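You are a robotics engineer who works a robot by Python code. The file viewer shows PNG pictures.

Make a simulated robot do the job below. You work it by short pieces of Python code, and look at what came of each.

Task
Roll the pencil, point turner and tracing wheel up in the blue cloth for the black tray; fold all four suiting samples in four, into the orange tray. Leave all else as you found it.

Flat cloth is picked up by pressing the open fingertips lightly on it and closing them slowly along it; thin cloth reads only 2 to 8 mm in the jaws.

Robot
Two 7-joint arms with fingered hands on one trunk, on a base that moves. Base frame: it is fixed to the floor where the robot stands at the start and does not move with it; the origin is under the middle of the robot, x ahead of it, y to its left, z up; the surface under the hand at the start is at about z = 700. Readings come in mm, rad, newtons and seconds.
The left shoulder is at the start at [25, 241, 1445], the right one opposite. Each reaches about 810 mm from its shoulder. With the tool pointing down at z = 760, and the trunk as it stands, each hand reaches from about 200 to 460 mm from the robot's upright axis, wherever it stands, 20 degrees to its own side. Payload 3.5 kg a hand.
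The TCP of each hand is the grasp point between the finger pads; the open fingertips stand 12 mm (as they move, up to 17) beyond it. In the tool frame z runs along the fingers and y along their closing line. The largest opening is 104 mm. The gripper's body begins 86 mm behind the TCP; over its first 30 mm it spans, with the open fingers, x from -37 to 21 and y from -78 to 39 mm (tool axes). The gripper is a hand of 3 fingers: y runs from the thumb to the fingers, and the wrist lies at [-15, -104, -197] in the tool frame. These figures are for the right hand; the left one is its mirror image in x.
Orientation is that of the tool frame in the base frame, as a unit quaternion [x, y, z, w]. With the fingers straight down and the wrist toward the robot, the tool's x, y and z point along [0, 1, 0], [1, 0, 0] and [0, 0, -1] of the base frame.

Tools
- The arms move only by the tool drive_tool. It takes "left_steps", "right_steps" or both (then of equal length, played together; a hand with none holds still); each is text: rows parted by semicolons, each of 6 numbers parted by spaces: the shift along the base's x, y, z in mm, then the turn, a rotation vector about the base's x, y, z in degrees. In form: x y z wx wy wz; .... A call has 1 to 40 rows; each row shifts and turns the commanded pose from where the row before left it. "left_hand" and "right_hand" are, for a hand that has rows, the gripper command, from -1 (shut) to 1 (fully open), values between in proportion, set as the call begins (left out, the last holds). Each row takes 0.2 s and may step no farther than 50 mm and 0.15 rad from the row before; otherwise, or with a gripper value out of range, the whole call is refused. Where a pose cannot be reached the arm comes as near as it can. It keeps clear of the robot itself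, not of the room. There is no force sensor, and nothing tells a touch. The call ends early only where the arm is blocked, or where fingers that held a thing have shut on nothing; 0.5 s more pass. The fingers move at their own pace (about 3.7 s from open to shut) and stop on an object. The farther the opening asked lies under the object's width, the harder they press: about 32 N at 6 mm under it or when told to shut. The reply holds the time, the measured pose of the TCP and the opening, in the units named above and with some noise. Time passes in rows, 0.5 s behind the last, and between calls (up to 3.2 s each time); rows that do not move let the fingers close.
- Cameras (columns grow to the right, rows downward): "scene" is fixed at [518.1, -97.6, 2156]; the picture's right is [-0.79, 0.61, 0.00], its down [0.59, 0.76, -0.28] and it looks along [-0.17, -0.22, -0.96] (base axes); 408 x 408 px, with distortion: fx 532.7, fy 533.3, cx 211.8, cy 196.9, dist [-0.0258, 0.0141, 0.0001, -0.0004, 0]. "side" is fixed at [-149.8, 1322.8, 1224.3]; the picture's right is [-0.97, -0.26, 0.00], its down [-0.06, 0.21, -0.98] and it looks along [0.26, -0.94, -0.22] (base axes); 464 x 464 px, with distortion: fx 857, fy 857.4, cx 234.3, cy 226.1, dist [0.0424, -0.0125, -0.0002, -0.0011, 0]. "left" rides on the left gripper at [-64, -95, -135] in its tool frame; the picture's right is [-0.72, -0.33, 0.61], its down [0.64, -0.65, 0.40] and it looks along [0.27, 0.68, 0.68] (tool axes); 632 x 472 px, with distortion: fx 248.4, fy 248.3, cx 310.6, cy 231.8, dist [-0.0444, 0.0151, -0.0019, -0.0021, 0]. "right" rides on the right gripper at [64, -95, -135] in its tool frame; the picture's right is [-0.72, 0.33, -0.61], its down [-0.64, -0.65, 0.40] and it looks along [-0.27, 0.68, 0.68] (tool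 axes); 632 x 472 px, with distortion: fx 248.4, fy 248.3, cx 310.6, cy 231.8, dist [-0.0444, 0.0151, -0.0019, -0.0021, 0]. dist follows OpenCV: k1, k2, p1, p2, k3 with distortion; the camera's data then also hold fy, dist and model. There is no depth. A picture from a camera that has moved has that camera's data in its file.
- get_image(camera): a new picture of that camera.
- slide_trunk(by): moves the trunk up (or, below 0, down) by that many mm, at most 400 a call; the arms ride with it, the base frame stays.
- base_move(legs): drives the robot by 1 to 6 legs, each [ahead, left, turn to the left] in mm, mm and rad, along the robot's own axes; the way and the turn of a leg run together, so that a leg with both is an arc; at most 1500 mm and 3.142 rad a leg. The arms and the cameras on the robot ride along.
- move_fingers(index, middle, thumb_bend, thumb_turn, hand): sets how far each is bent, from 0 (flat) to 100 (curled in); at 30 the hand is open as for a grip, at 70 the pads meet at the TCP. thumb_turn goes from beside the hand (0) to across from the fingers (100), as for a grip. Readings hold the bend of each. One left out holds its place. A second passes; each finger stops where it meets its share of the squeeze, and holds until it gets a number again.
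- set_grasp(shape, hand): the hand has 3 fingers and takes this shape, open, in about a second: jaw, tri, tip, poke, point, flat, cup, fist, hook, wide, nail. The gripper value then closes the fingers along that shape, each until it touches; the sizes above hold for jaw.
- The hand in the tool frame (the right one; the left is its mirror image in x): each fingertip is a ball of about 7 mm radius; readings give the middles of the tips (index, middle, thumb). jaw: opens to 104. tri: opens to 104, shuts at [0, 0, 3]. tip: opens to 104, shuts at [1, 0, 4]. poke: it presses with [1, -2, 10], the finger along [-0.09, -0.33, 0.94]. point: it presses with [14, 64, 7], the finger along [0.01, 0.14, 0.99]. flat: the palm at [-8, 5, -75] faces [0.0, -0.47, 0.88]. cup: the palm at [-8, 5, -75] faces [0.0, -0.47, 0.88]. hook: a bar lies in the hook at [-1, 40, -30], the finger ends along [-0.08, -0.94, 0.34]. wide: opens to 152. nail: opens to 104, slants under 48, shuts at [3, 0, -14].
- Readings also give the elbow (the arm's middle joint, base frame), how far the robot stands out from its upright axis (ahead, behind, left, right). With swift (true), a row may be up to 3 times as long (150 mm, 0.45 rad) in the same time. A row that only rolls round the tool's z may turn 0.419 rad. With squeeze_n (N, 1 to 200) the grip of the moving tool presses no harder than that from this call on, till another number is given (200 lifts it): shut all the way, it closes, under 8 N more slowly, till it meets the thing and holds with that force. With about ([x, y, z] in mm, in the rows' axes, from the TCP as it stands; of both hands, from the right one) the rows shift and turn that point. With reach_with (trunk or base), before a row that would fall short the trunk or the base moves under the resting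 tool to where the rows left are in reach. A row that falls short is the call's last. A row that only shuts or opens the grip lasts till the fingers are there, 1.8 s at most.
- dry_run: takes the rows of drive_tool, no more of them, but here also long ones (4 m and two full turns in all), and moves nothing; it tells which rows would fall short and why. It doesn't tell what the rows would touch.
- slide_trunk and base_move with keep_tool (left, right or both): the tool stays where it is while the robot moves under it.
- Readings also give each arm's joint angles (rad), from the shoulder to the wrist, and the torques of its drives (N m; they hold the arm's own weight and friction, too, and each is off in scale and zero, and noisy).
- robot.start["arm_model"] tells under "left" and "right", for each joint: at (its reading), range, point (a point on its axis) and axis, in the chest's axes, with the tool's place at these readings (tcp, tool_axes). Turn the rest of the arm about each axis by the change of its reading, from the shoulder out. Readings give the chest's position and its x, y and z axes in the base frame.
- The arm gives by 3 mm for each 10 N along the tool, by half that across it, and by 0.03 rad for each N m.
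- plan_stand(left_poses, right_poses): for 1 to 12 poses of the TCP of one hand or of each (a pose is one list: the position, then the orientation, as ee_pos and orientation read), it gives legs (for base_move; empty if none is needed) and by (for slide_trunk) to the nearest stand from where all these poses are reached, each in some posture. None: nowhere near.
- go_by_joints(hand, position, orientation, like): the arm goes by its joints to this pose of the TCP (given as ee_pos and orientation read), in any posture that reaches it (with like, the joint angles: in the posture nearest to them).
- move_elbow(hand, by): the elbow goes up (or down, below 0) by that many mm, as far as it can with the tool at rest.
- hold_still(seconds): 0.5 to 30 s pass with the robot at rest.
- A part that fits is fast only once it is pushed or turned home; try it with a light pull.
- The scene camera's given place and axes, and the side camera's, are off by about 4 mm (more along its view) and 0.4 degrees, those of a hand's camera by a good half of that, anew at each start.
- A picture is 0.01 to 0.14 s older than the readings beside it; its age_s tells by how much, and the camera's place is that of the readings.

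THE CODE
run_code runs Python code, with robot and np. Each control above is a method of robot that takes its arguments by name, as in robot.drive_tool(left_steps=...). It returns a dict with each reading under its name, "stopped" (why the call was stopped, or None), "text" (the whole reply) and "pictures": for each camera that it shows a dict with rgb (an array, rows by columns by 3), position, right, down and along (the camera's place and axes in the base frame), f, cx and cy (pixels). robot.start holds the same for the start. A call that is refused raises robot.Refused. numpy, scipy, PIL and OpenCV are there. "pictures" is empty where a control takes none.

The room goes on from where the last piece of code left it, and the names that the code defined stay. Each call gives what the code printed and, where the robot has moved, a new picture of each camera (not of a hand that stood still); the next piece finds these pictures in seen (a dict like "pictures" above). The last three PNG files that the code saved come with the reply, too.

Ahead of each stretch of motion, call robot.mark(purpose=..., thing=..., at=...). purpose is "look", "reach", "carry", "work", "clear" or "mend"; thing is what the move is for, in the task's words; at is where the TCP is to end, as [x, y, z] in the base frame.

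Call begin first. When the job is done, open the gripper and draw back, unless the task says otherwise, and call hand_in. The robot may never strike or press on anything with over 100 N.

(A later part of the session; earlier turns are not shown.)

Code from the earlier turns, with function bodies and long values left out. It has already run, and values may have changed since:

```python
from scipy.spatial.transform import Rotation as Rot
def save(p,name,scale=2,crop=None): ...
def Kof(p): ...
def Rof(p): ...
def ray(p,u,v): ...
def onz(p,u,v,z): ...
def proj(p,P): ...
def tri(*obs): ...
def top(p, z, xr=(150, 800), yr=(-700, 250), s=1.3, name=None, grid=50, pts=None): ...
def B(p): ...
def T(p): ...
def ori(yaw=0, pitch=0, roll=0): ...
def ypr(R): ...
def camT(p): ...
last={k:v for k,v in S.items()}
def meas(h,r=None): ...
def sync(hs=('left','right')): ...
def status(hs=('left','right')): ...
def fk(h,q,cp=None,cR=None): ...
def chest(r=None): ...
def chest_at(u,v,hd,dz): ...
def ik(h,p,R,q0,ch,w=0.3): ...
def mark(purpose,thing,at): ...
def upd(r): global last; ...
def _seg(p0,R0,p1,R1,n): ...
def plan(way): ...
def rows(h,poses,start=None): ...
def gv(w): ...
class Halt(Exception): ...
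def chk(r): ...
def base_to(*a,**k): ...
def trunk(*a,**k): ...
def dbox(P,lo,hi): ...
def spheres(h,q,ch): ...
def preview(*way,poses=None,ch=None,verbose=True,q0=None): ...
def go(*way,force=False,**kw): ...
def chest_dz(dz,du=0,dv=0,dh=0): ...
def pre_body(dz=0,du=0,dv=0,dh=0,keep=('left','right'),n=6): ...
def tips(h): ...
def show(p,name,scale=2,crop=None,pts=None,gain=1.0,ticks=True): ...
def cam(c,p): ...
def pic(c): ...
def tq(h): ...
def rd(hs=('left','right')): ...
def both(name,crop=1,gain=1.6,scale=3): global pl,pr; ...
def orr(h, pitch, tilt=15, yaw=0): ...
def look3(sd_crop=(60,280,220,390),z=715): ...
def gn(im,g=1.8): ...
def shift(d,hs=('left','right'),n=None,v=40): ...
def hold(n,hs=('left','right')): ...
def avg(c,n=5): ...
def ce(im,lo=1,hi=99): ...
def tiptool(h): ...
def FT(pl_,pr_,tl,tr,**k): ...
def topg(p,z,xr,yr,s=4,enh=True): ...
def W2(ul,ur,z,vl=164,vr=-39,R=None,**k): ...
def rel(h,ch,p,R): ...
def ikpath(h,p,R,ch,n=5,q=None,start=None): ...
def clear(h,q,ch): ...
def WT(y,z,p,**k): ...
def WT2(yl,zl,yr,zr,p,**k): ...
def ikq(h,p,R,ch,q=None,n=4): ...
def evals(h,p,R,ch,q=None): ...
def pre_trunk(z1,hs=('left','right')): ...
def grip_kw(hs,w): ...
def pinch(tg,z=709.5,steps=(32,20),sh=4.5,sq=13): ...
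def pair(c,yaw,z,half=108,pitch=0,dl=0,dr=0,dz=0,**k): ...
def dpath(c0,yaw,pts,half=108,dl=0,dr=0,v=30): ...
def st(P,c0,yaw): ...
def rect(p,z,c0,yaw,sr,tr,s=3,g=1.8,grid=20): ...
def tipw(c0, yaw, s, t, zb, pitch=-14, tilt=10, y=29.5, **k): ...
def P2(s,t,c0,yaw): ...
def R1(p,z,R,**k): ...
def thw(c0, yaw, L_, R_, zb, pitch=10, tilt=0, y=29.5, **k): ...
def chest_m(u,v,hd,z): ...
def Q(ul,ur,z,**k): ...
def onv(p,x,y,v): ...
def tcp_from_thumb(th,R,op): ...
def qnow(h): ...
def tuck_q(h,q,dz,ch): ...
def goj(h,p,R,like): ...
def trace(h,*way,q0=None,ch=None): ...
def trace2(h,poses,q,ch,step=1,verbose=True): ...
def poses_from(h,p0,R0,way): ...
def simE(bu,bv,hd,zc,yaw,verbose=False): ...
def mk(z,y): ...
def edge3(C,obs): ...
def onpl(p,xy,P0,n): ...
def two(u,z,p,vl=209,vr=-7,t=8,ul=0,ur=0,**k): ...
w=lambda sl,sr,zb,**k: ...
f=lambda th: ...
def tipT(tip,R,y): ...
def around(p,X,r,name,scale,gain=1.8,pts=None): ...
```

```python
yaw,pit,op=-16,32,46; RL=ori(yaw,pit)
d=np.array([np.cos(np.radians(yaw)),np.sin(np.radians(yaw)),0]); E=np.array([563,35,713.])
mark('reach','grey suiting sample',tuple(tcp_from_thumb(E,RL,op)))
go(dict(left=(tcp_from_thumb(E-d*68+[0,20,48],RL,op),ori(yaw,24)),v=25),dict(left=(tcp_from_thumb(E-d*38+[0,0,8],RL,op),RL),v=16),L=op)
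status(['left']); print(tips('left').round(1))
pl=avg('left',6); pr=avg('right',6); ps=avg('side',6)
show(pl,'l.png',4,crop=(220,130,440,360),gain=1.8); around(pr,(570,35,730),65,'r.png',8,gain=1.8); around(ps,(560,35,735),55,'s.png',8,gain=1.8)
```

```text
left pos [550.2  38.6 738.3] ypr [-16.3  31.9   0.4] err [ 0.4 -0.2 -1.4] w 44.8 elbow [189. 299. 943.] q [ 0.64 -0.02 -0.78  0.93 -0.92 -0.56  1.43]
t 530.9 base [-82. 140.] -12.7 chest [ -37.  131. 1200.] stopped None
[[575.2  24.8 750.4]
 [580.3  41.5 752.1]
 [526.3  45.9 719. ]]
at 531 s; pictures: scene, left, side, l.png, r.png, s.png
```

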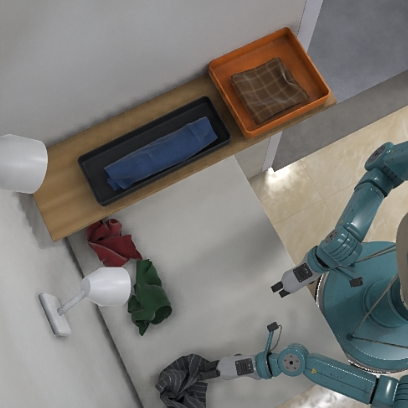

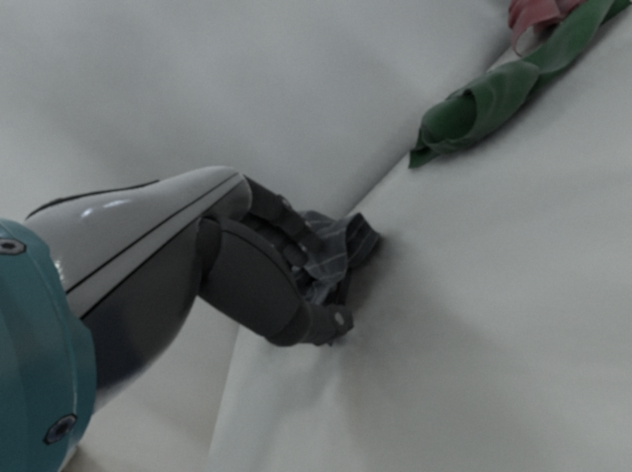

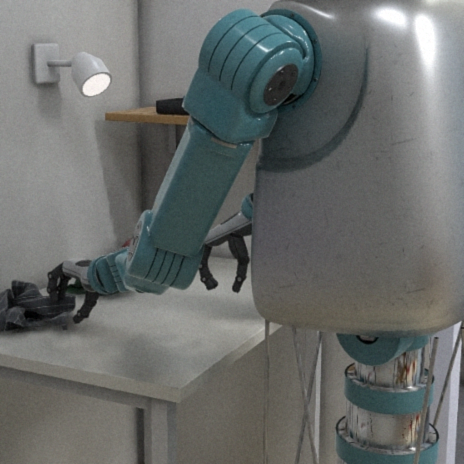

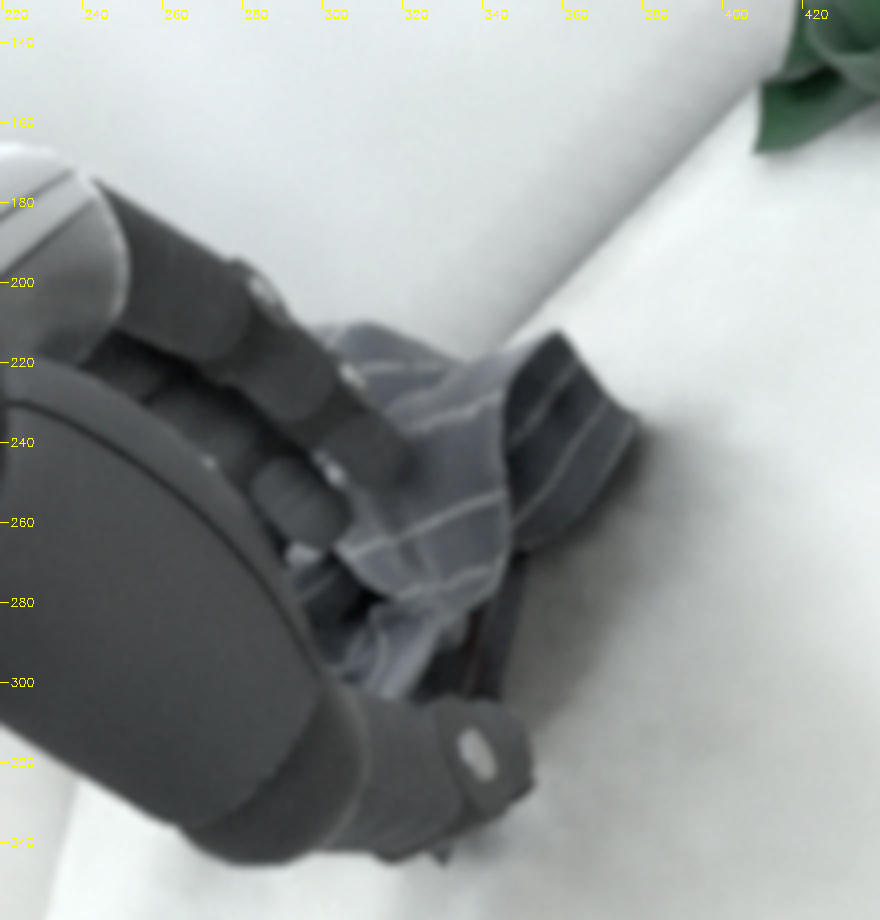

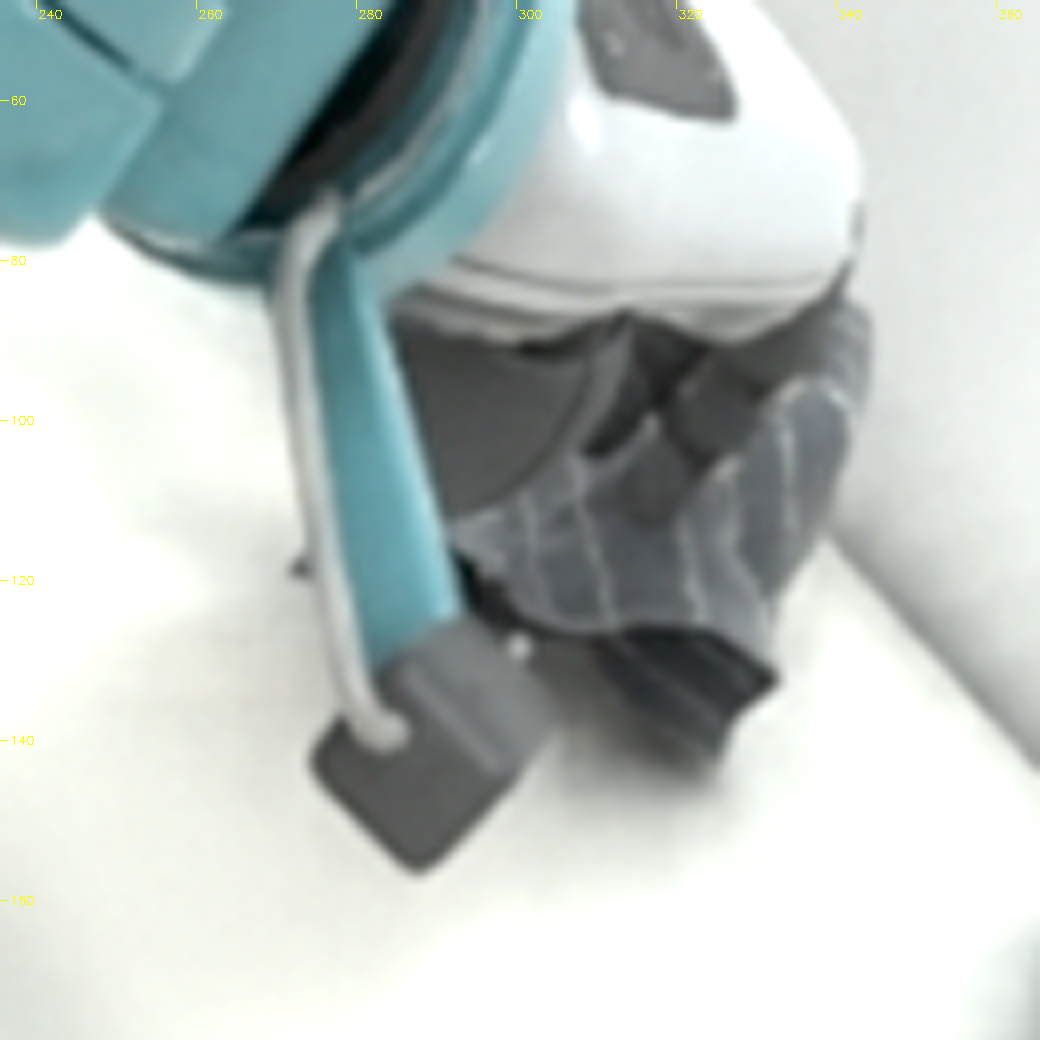

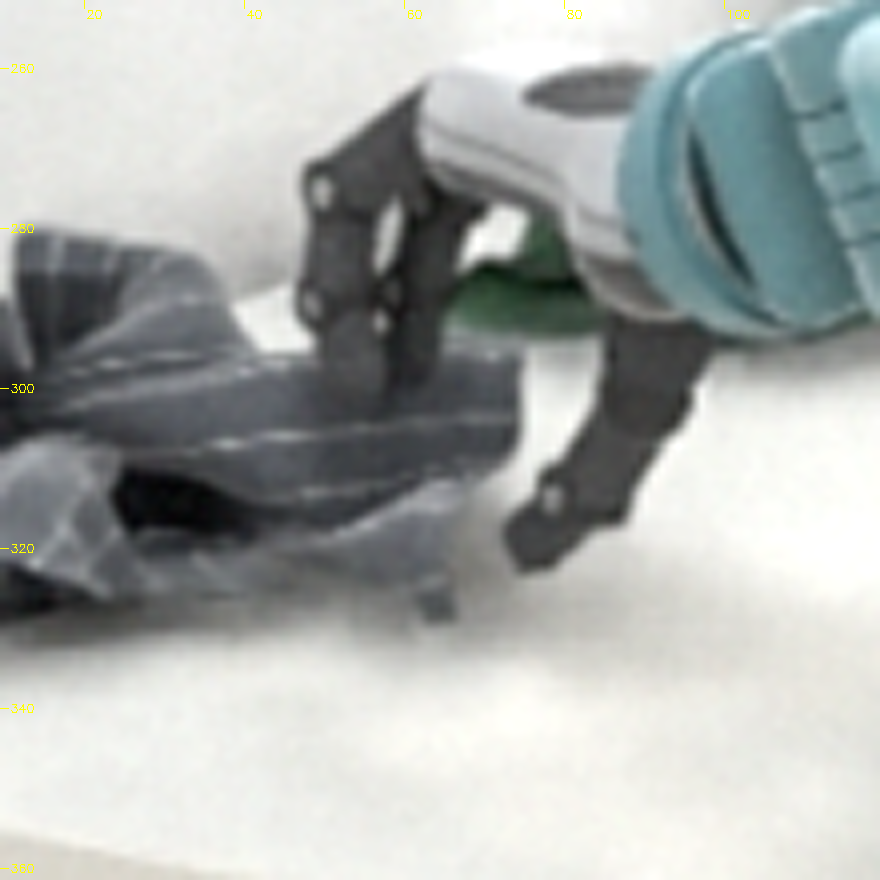

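```python
op=52
go(dict(left=(tcp_from_thumb((543,41,713.5),RL,op),RL),v=9),dict(left=(tcp_from_thumb((561,36,714),RL,op),RL),v=8),L=op)
print(tips('left').round(1))
pl=avg('left',4); ps=avg('side',6)
show(pl,'l.png',4,crop=(220,130,440,360),gain=1.8); around(ps,(570,35,735),55,'s.png',8,gain=1.8)
status(['left'])
```

```text
[[614.1  14.  746.1]
 [619.1  30.8 746.8]
 [561.4  35.5 712.3]]
left pos [587.   27.9 732.8] ypr [-16.4  31.8   0.5] err [ 0.2 -0.7 -1.5] w 50.5 elbow [230. 261. 987.] q [ 0.87 -0.1  -1.02  0.52 -0.97 -0.51  1.83]
t 532.5 base [-82. 140.] -12.7 chest [ -37.  131. 1199.] stopped None
at 532 s; pictures: scene, left, side, l.png, s.png
```

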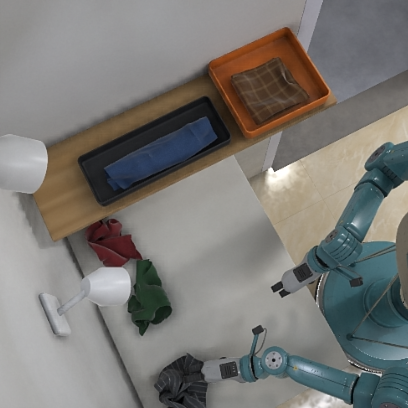

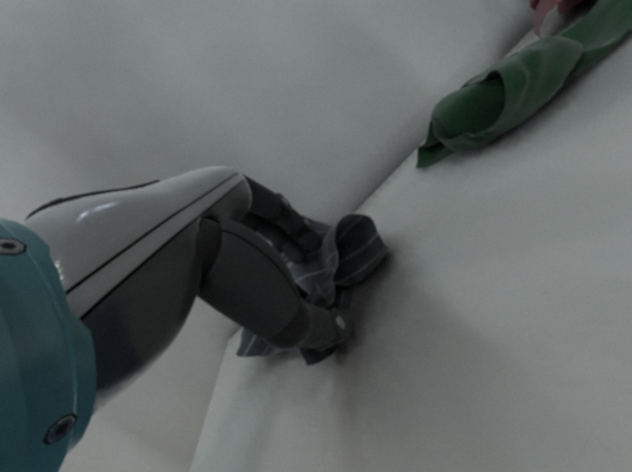

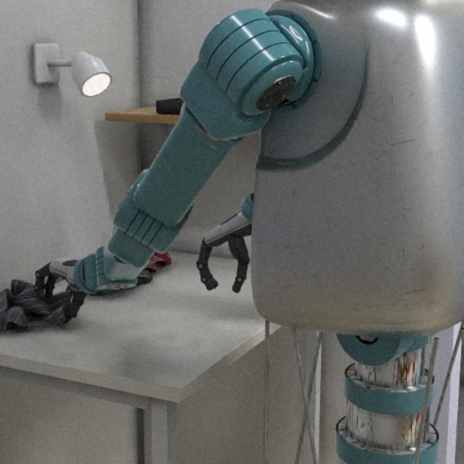

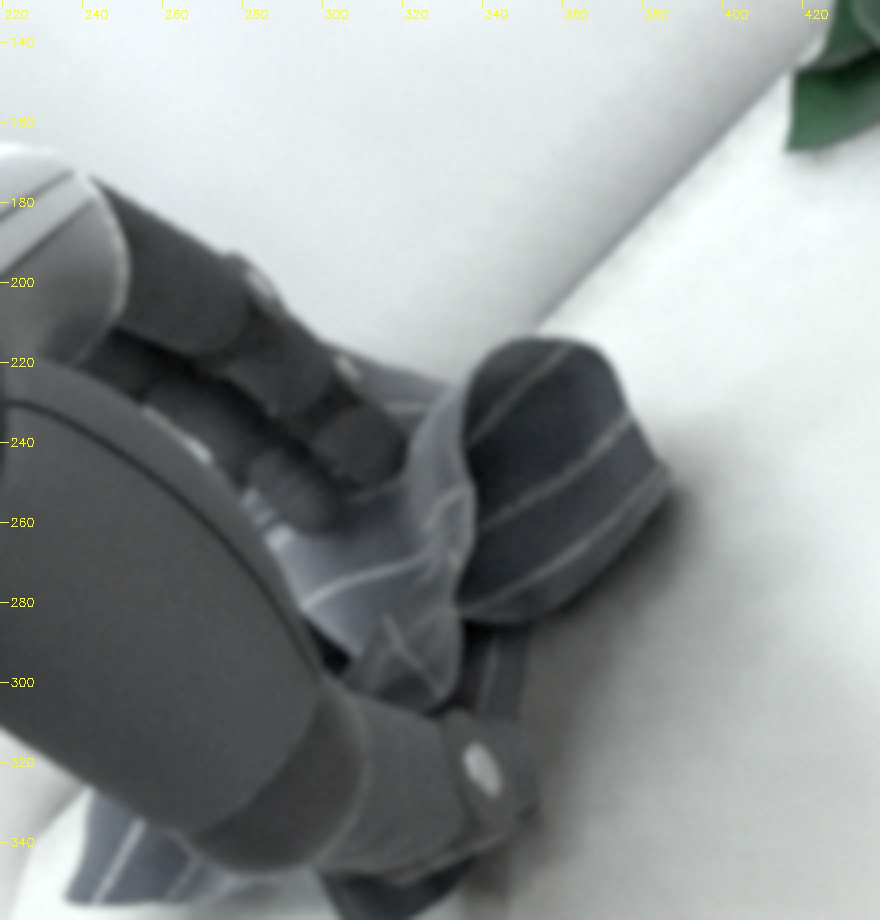

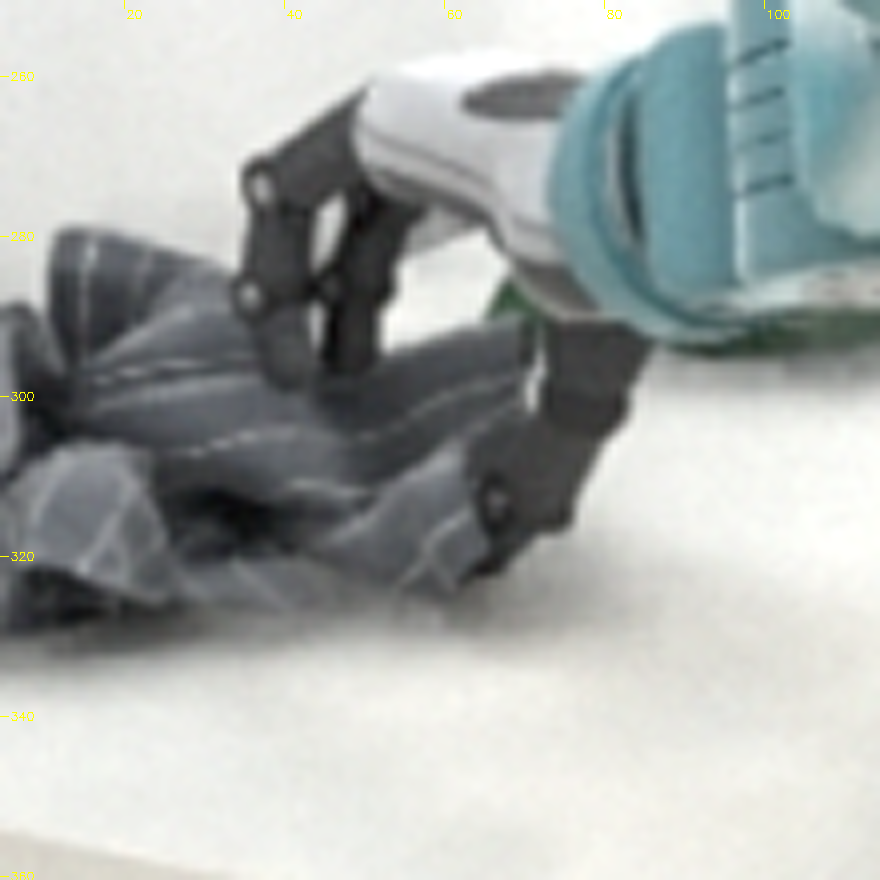

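```python
go(dict(left=((583,29,728),RL),n=10),L=0,squeeze_n=13)
print(last['left_width'])
mark('carry','grey suiting sample',(430,150,1040))
go(dict(left=((570,36,765),ori(-16,28)),v=14))
status(['left'])
pl=avg('left',4); ps=avg('side',6)
show(pl,'l.png',4,crop=(220,130,440,360),gain=1.8); around(ps,(570,35,745),55,'s.png',8,gain=1.8)
```

```text
0.0
left pos [569.5  35.8 764.6] ypr [-16.1  28.1   0.2] err [-0.5 -0.2 -0.4] w 0.0 elbow [257. 320. 994.] q [ 0.95  0.12 -1.33  0.96 -0.4  -0.76  1.58]
t 538.3 base [-82. 140.] -12.7 chest [ -37.  131. 1200.] stopped None
at 538 s; pictures: scene, left, side, l.png, s.png
```

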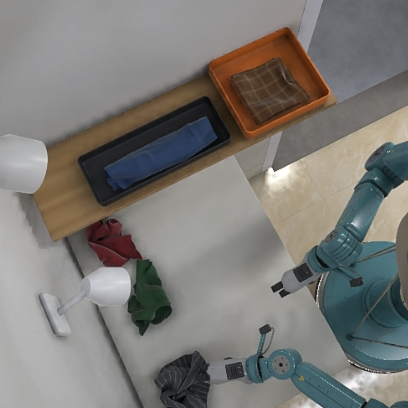

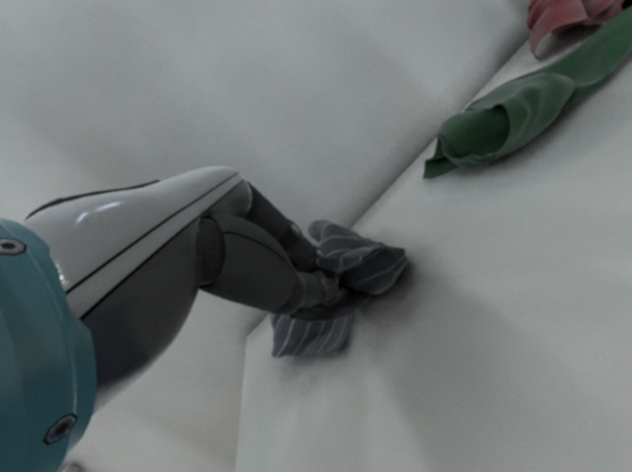

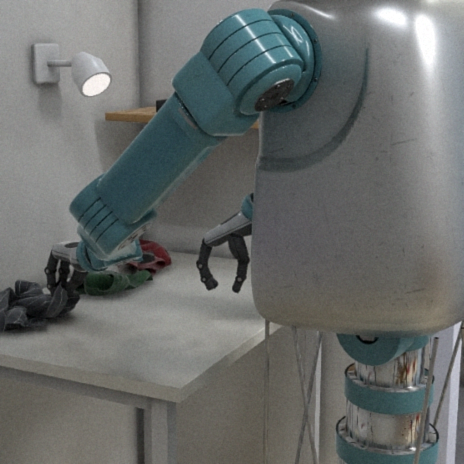

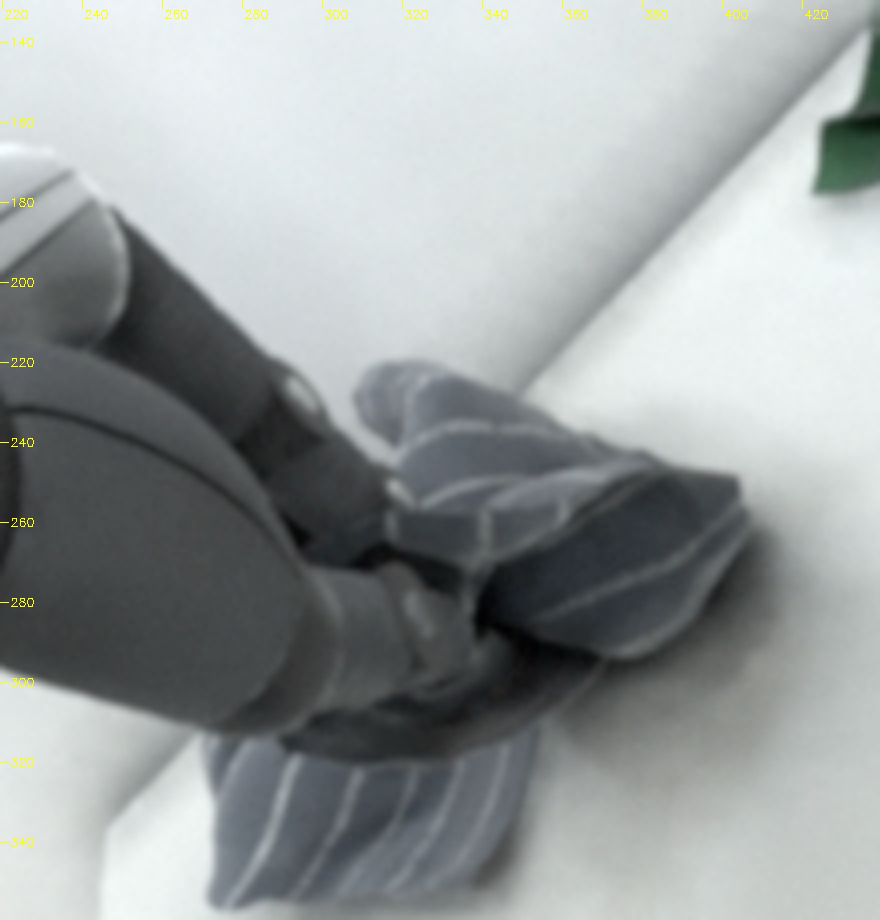

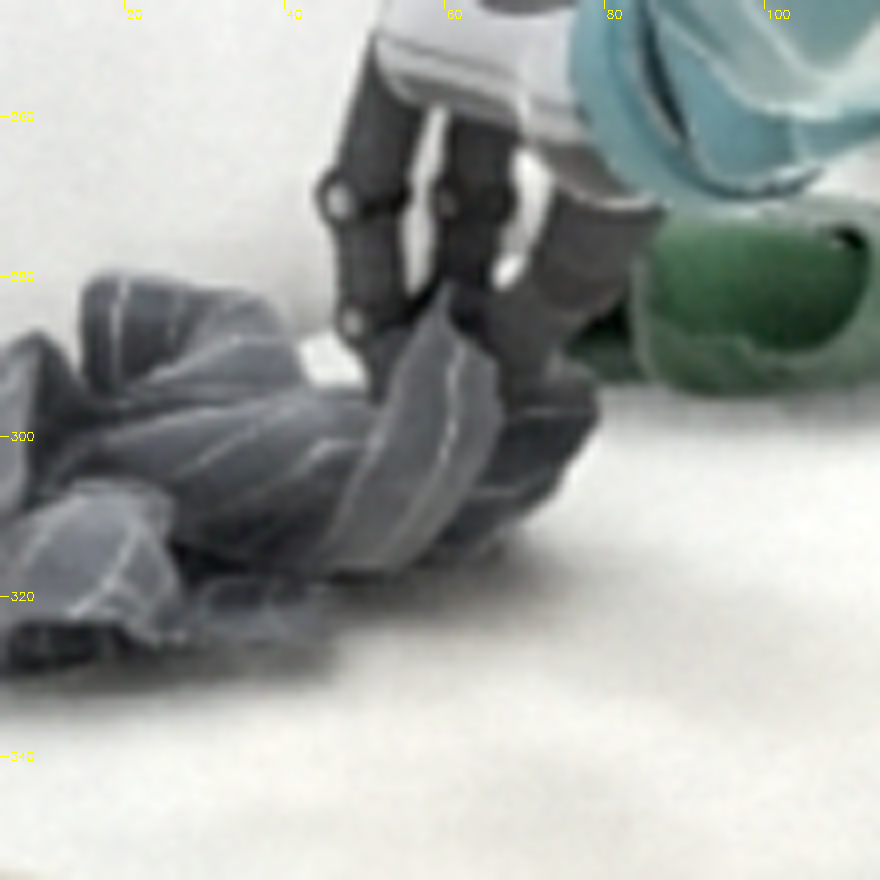

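```python
RR=mk((0.15,0.9,-0.42),(1,0,0))
W=[dict(left=((545,60,860),ori(-15,22)),right=((310,-48,820),Rot.from_rotvec((RR*ori(0,0).inv()).as_rotvec()*0.3)*ori(0,0)),v=28),
   dict(left=((490,115,990),ori(-10,17)),right=((365,-44,850),Rot.from_rotvec((RR*ori(0,0).inv()).as_rotvec()*0.7)*ori(0,0)),v=32),
   dict(left=((435,150,1050),ori(-5,15)),right=((395,-40,865),RR),v=22)]
preview(*W)
go(*W,R=30)
upd(robot.hold_still(seconds=1.5))
status()
pl=avg('left',4); pr=avg('right',4); ps=avg('side',4); pc=avg('scene',4)
show(pr,'r.png',2,gain=1.6); show(ps,'s.png',3,crop=(0,0,300,400),gain=1.6); show(pl,'l.png',2,gain=1.6)
```

```text
left 14 rows; clearance (139, 'table', 13, 0) ik err 0.0 end elbow [ 315.  435. 1107.] q [ 1.32  0.55 -1.1   2.22  0.48 -1.92  1.32] ext 310
right 14 rows; clearance (120, 'shelf', 11, 10) ik err 0.0 end elbow [ -16. -188.  910.] q [ 0.28  0.24 -0.17  1.62  1.29 -0.89  0.16] ext 441
left pos [ 434.7  149.8 1049.1] ypr [-5.1 15.1  0.3] err [-0.3 -0.2 -0.9] w 0.0 elbow [ 311.  429. 1091.] q [ 1.25  0.52 -1.03  2.22  0.42 -1.95  1.26]
right pos [395.4 -39.9 864.4] ypr [-7.5  3.6 65. ] err [ 0.4  0.1 -0.6] w 31.1 elbow [ -15. -189.  911.] q [ 0.29  0.24 -0.17  1.62  1.29 -0.9   0.16]
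t 543.2 base [-82. 140.] -12.7 chest [ -38.  131. 1200.] stopped None
at 544 s; pictures: scene, right, left, side, r.png, s.png, l.png
```

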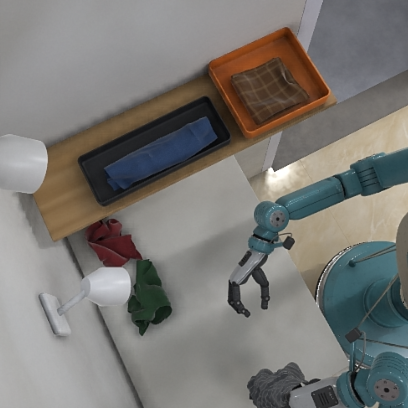

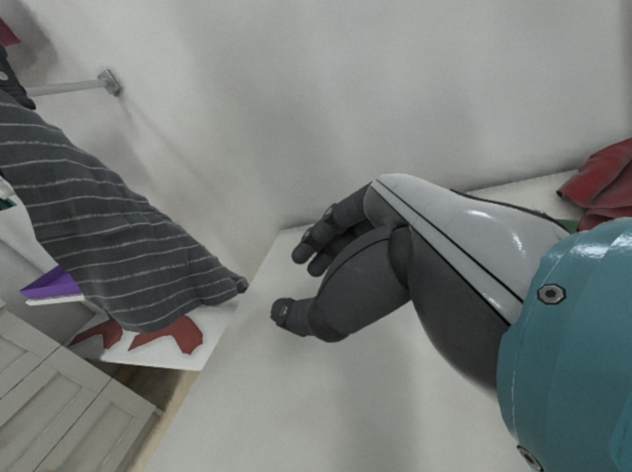

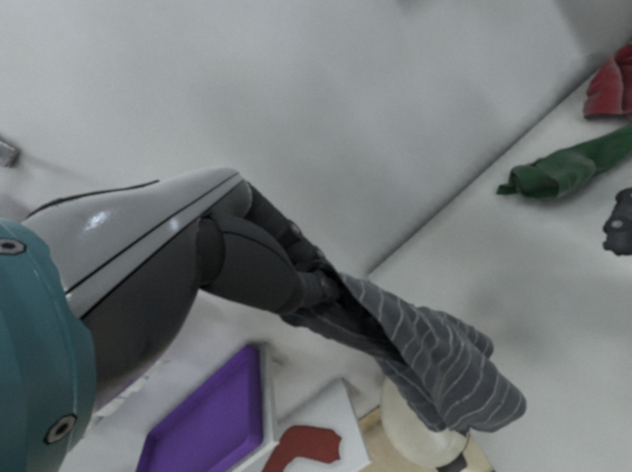

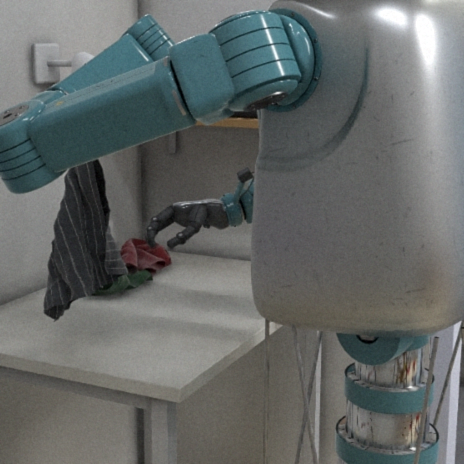

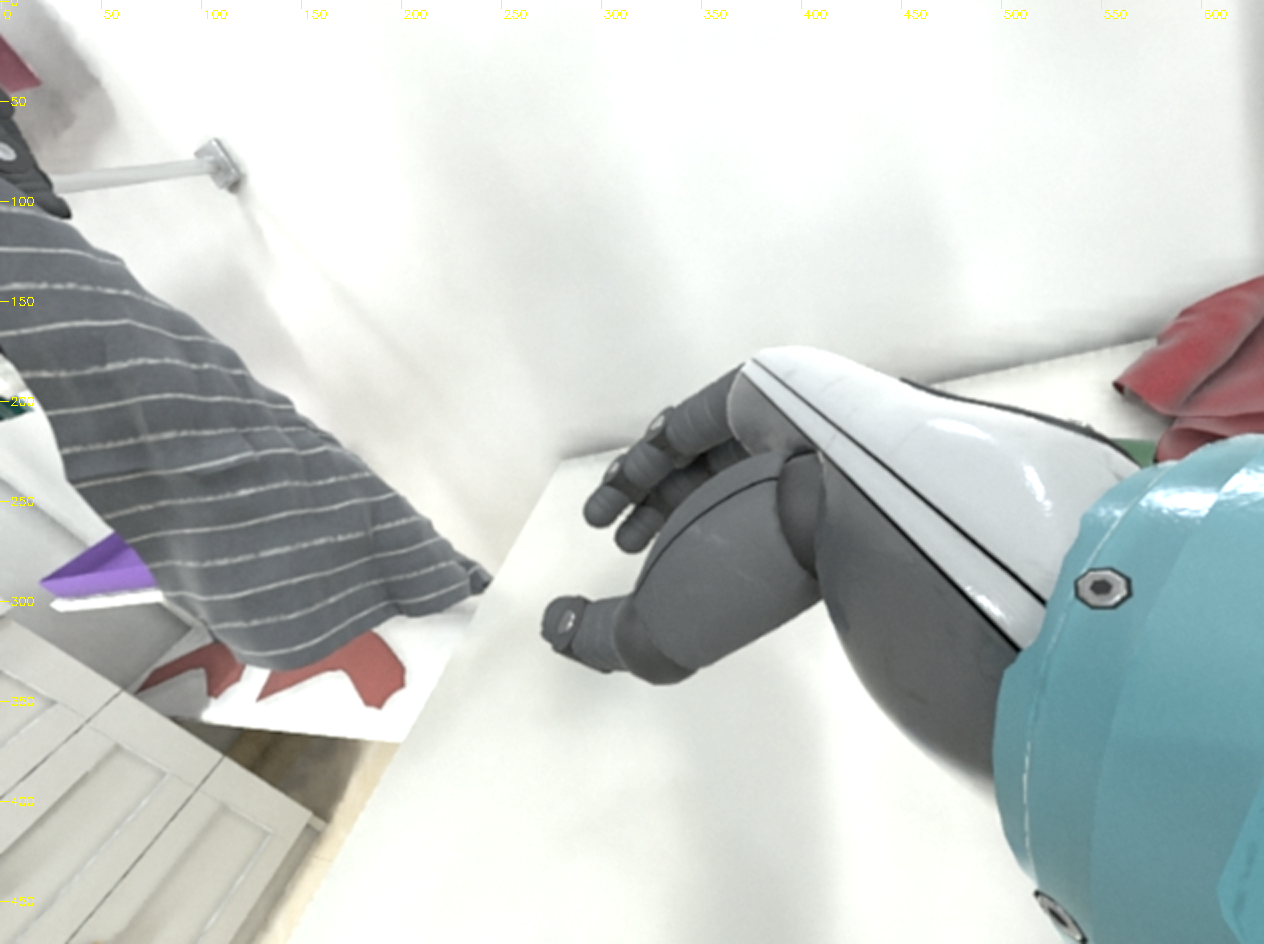

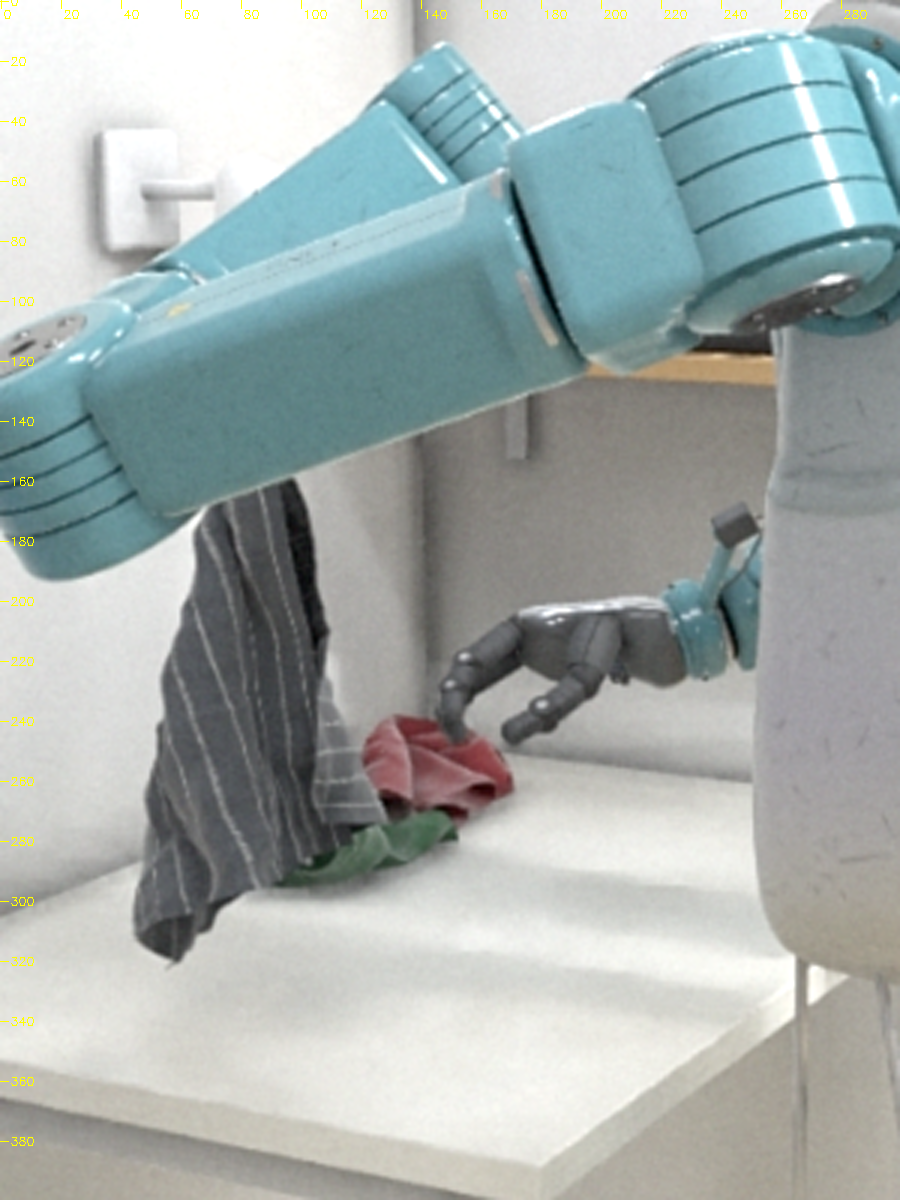

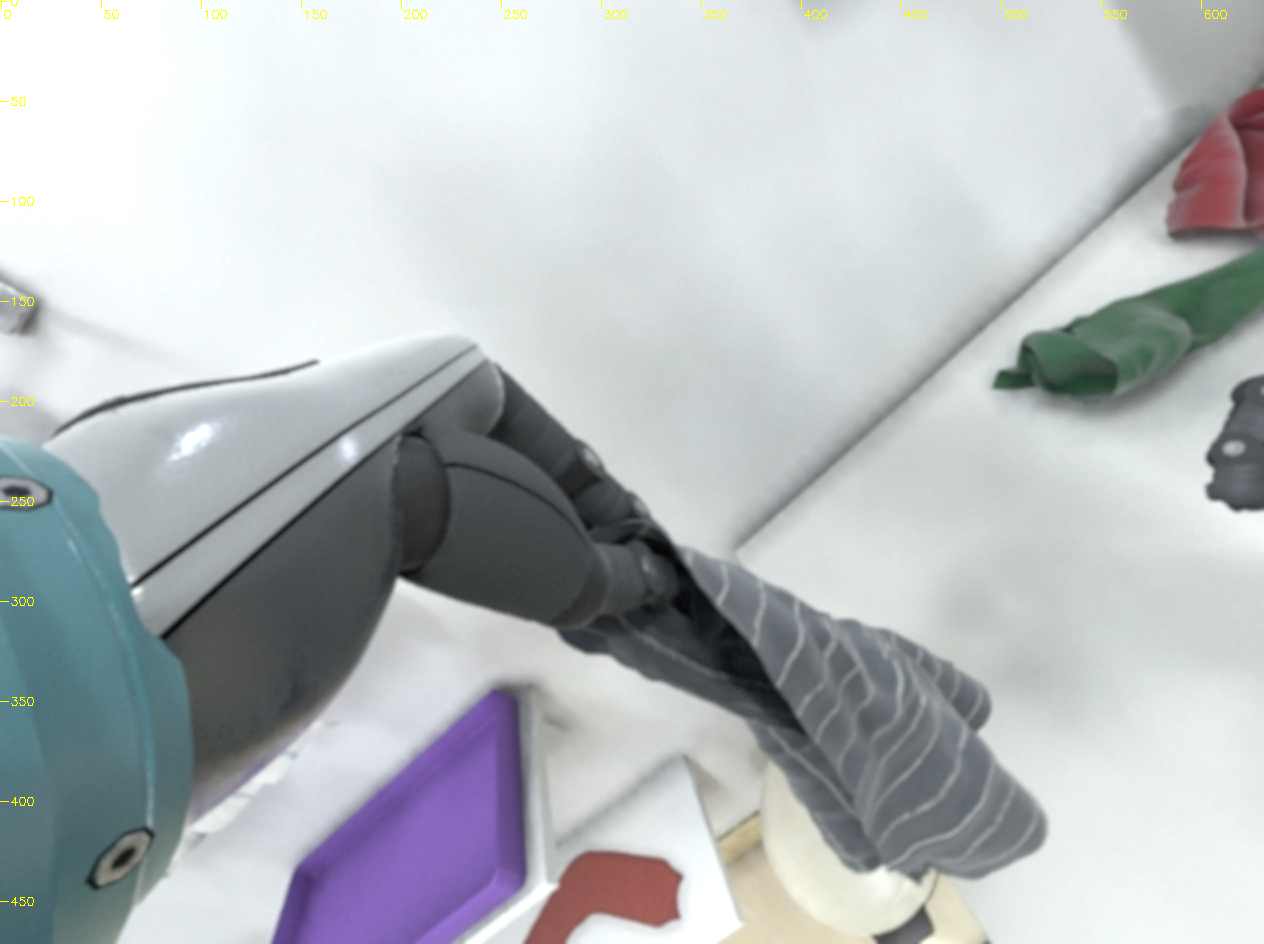

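```python
pl=avg('left',6); pr=avg('right',6); ps=avg('side',6); pc=avg('scene',6)
show(pl,'l.png',5,crop=(270,250,540,460),gain=2.0); show(ps,'s.png',7,crop=(30,150,150,330),gain=2.0); show(pc,'c.png',12,crop=(235,350,335,408),gain=2.0)
```

```text
at 545 s; pictures: l.png, s.png, c.png
```

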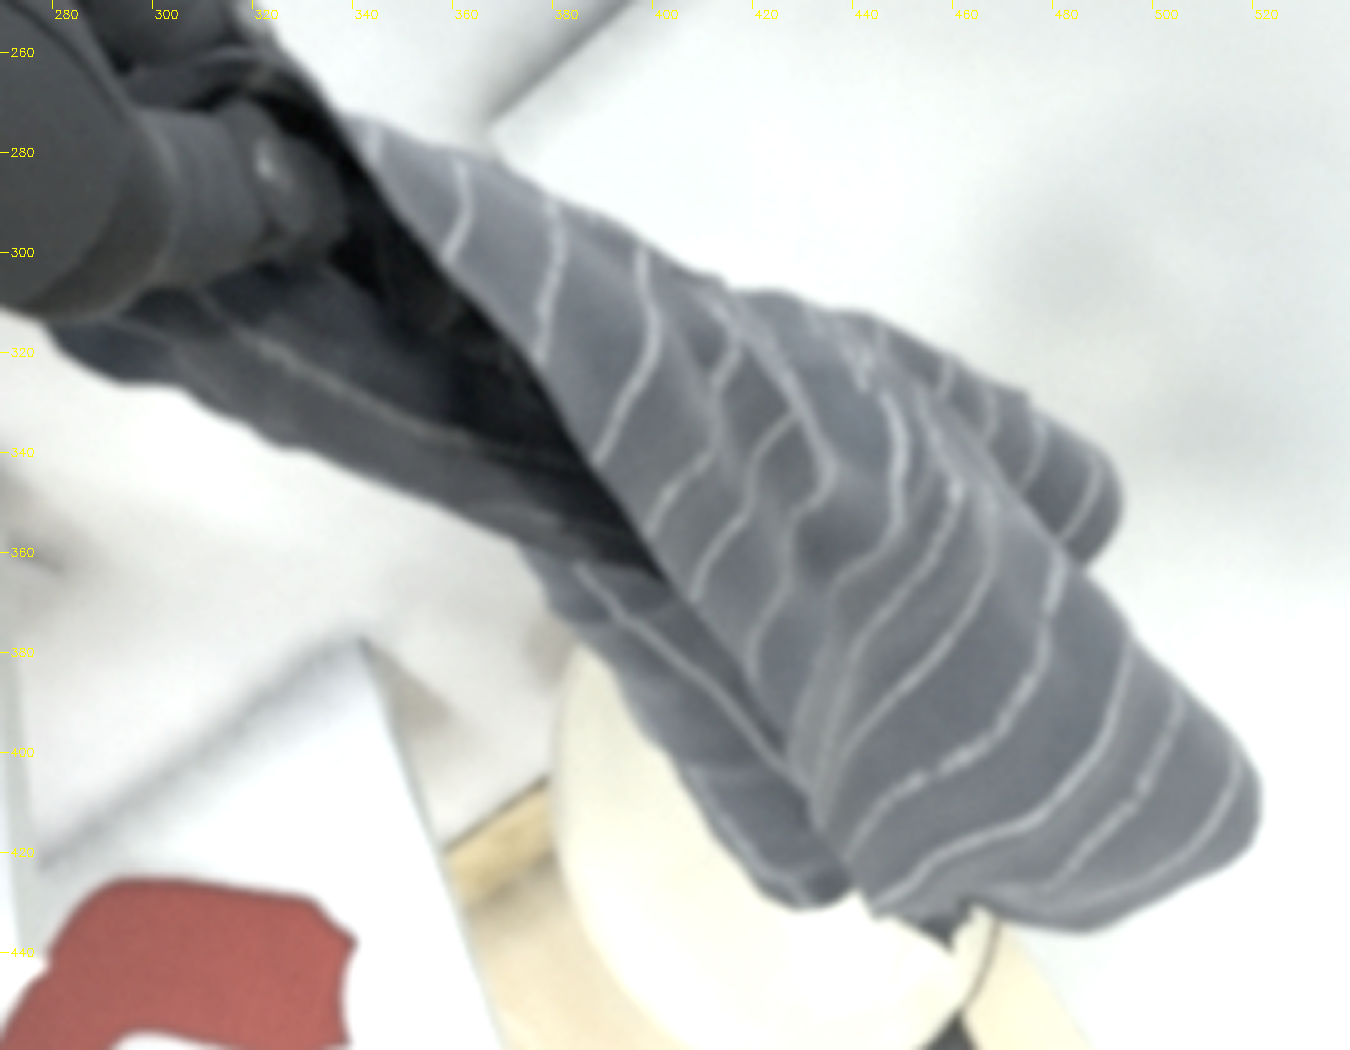

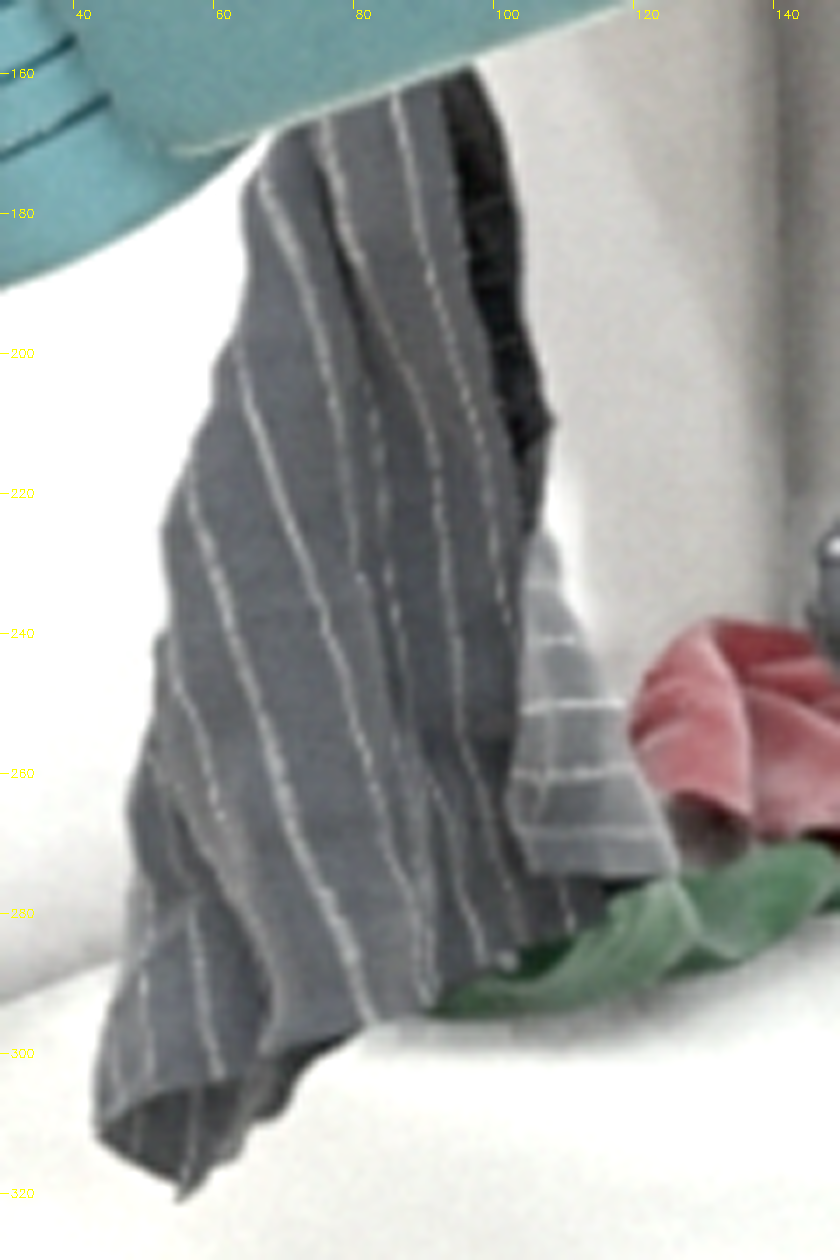

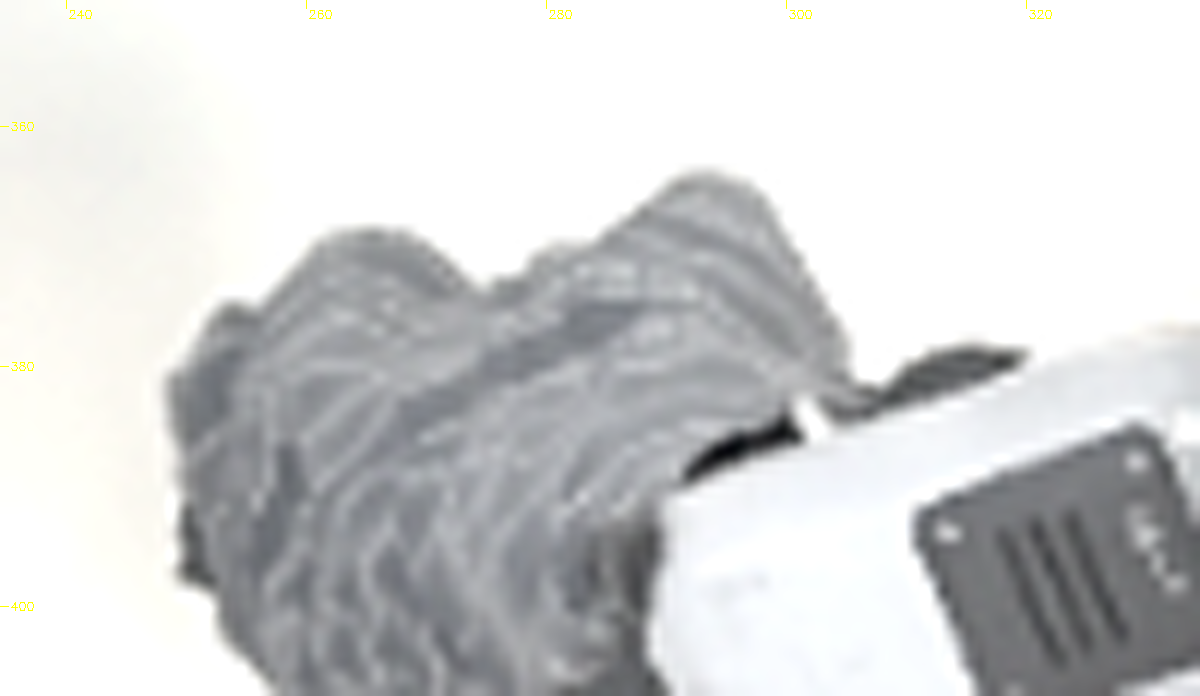

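```python
for a,b in [((460,440),(104.5,274.5)),((460,440),(126.5,274.5)),((444,432),(102,264))]:
    print(tri((pl,*a),(ps,*b)))
print('lobe',tri((pl,521,412),(pr,150,331)), tri((pl,487,436),(pr,125,331)))
C=tri((pl,460,440),(ps,104.5,274.5))[0]; print(proj(pr,C),proj(pc,C))
for xy in [(521,412),(515,421),(500,429),(487,436),(475,435),(465,431),(460,440)]:
    X=onz(pl,*xy,820); print(xy,X.round(),proj(ps,X).round(1),proj(pr,X).round(1),proj(pc,X).round(1))
print(tri((ps,55,321),(pr,245,290)))
show(pr,'r.png',5,crop=(0,150,260,345),gain=2.0)
```

```text
(array([370.4, 175.8, 855.7]), [1.9, 1.9])
(array([354.4, 165.9, 860. ]), [14.7, 14.7])
(array([374.6, 178.7, 873.7]), [0.1, 0.1])
lobe (array([367.3, 118.1, 843.2]), [1.4, 1.4]) (array([365.8, 154.4, 844.7]), [1.7, 1.7])
[[106.86318472 321.97066026]] [[307.56230743 389.65165141]]
(521, 412) [371. 120. 820.] [[125.4 287.4]] [[166.3 343.2]] [[293.3 366.9]]
(515, 421) [368. 130. 820.] [[123.7 289.1]] [[158.  345.7]] [[296.3 370. ]]
(500, 429) [368. 145. 820.] [[118.1 291.5]] [[148.6 344.6]] [[299.3 376.2]]
(487, 436) [369. 159. 820.] [[113.  293.8]] [[140.7 343.7]] [[302.  381.8]]
(475, 435) [374. 168. 820.] [[107.2 294.9]] [[138.8 339.2]] [[302.1 386.4]]
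(465, 431) [380. 175. 820.] [[101.7 295.4]] [[139.5 334. ]] [[301.2 390.2]]
(460, 440) [377. 184. 820.] [[100.3 297.3]] [[132.  336.8]] [[304.4 393.1]]
(array([503.5, 138.4, 747.8]), [0.2, 0.2])
at 545 s; pictures: r.png
```

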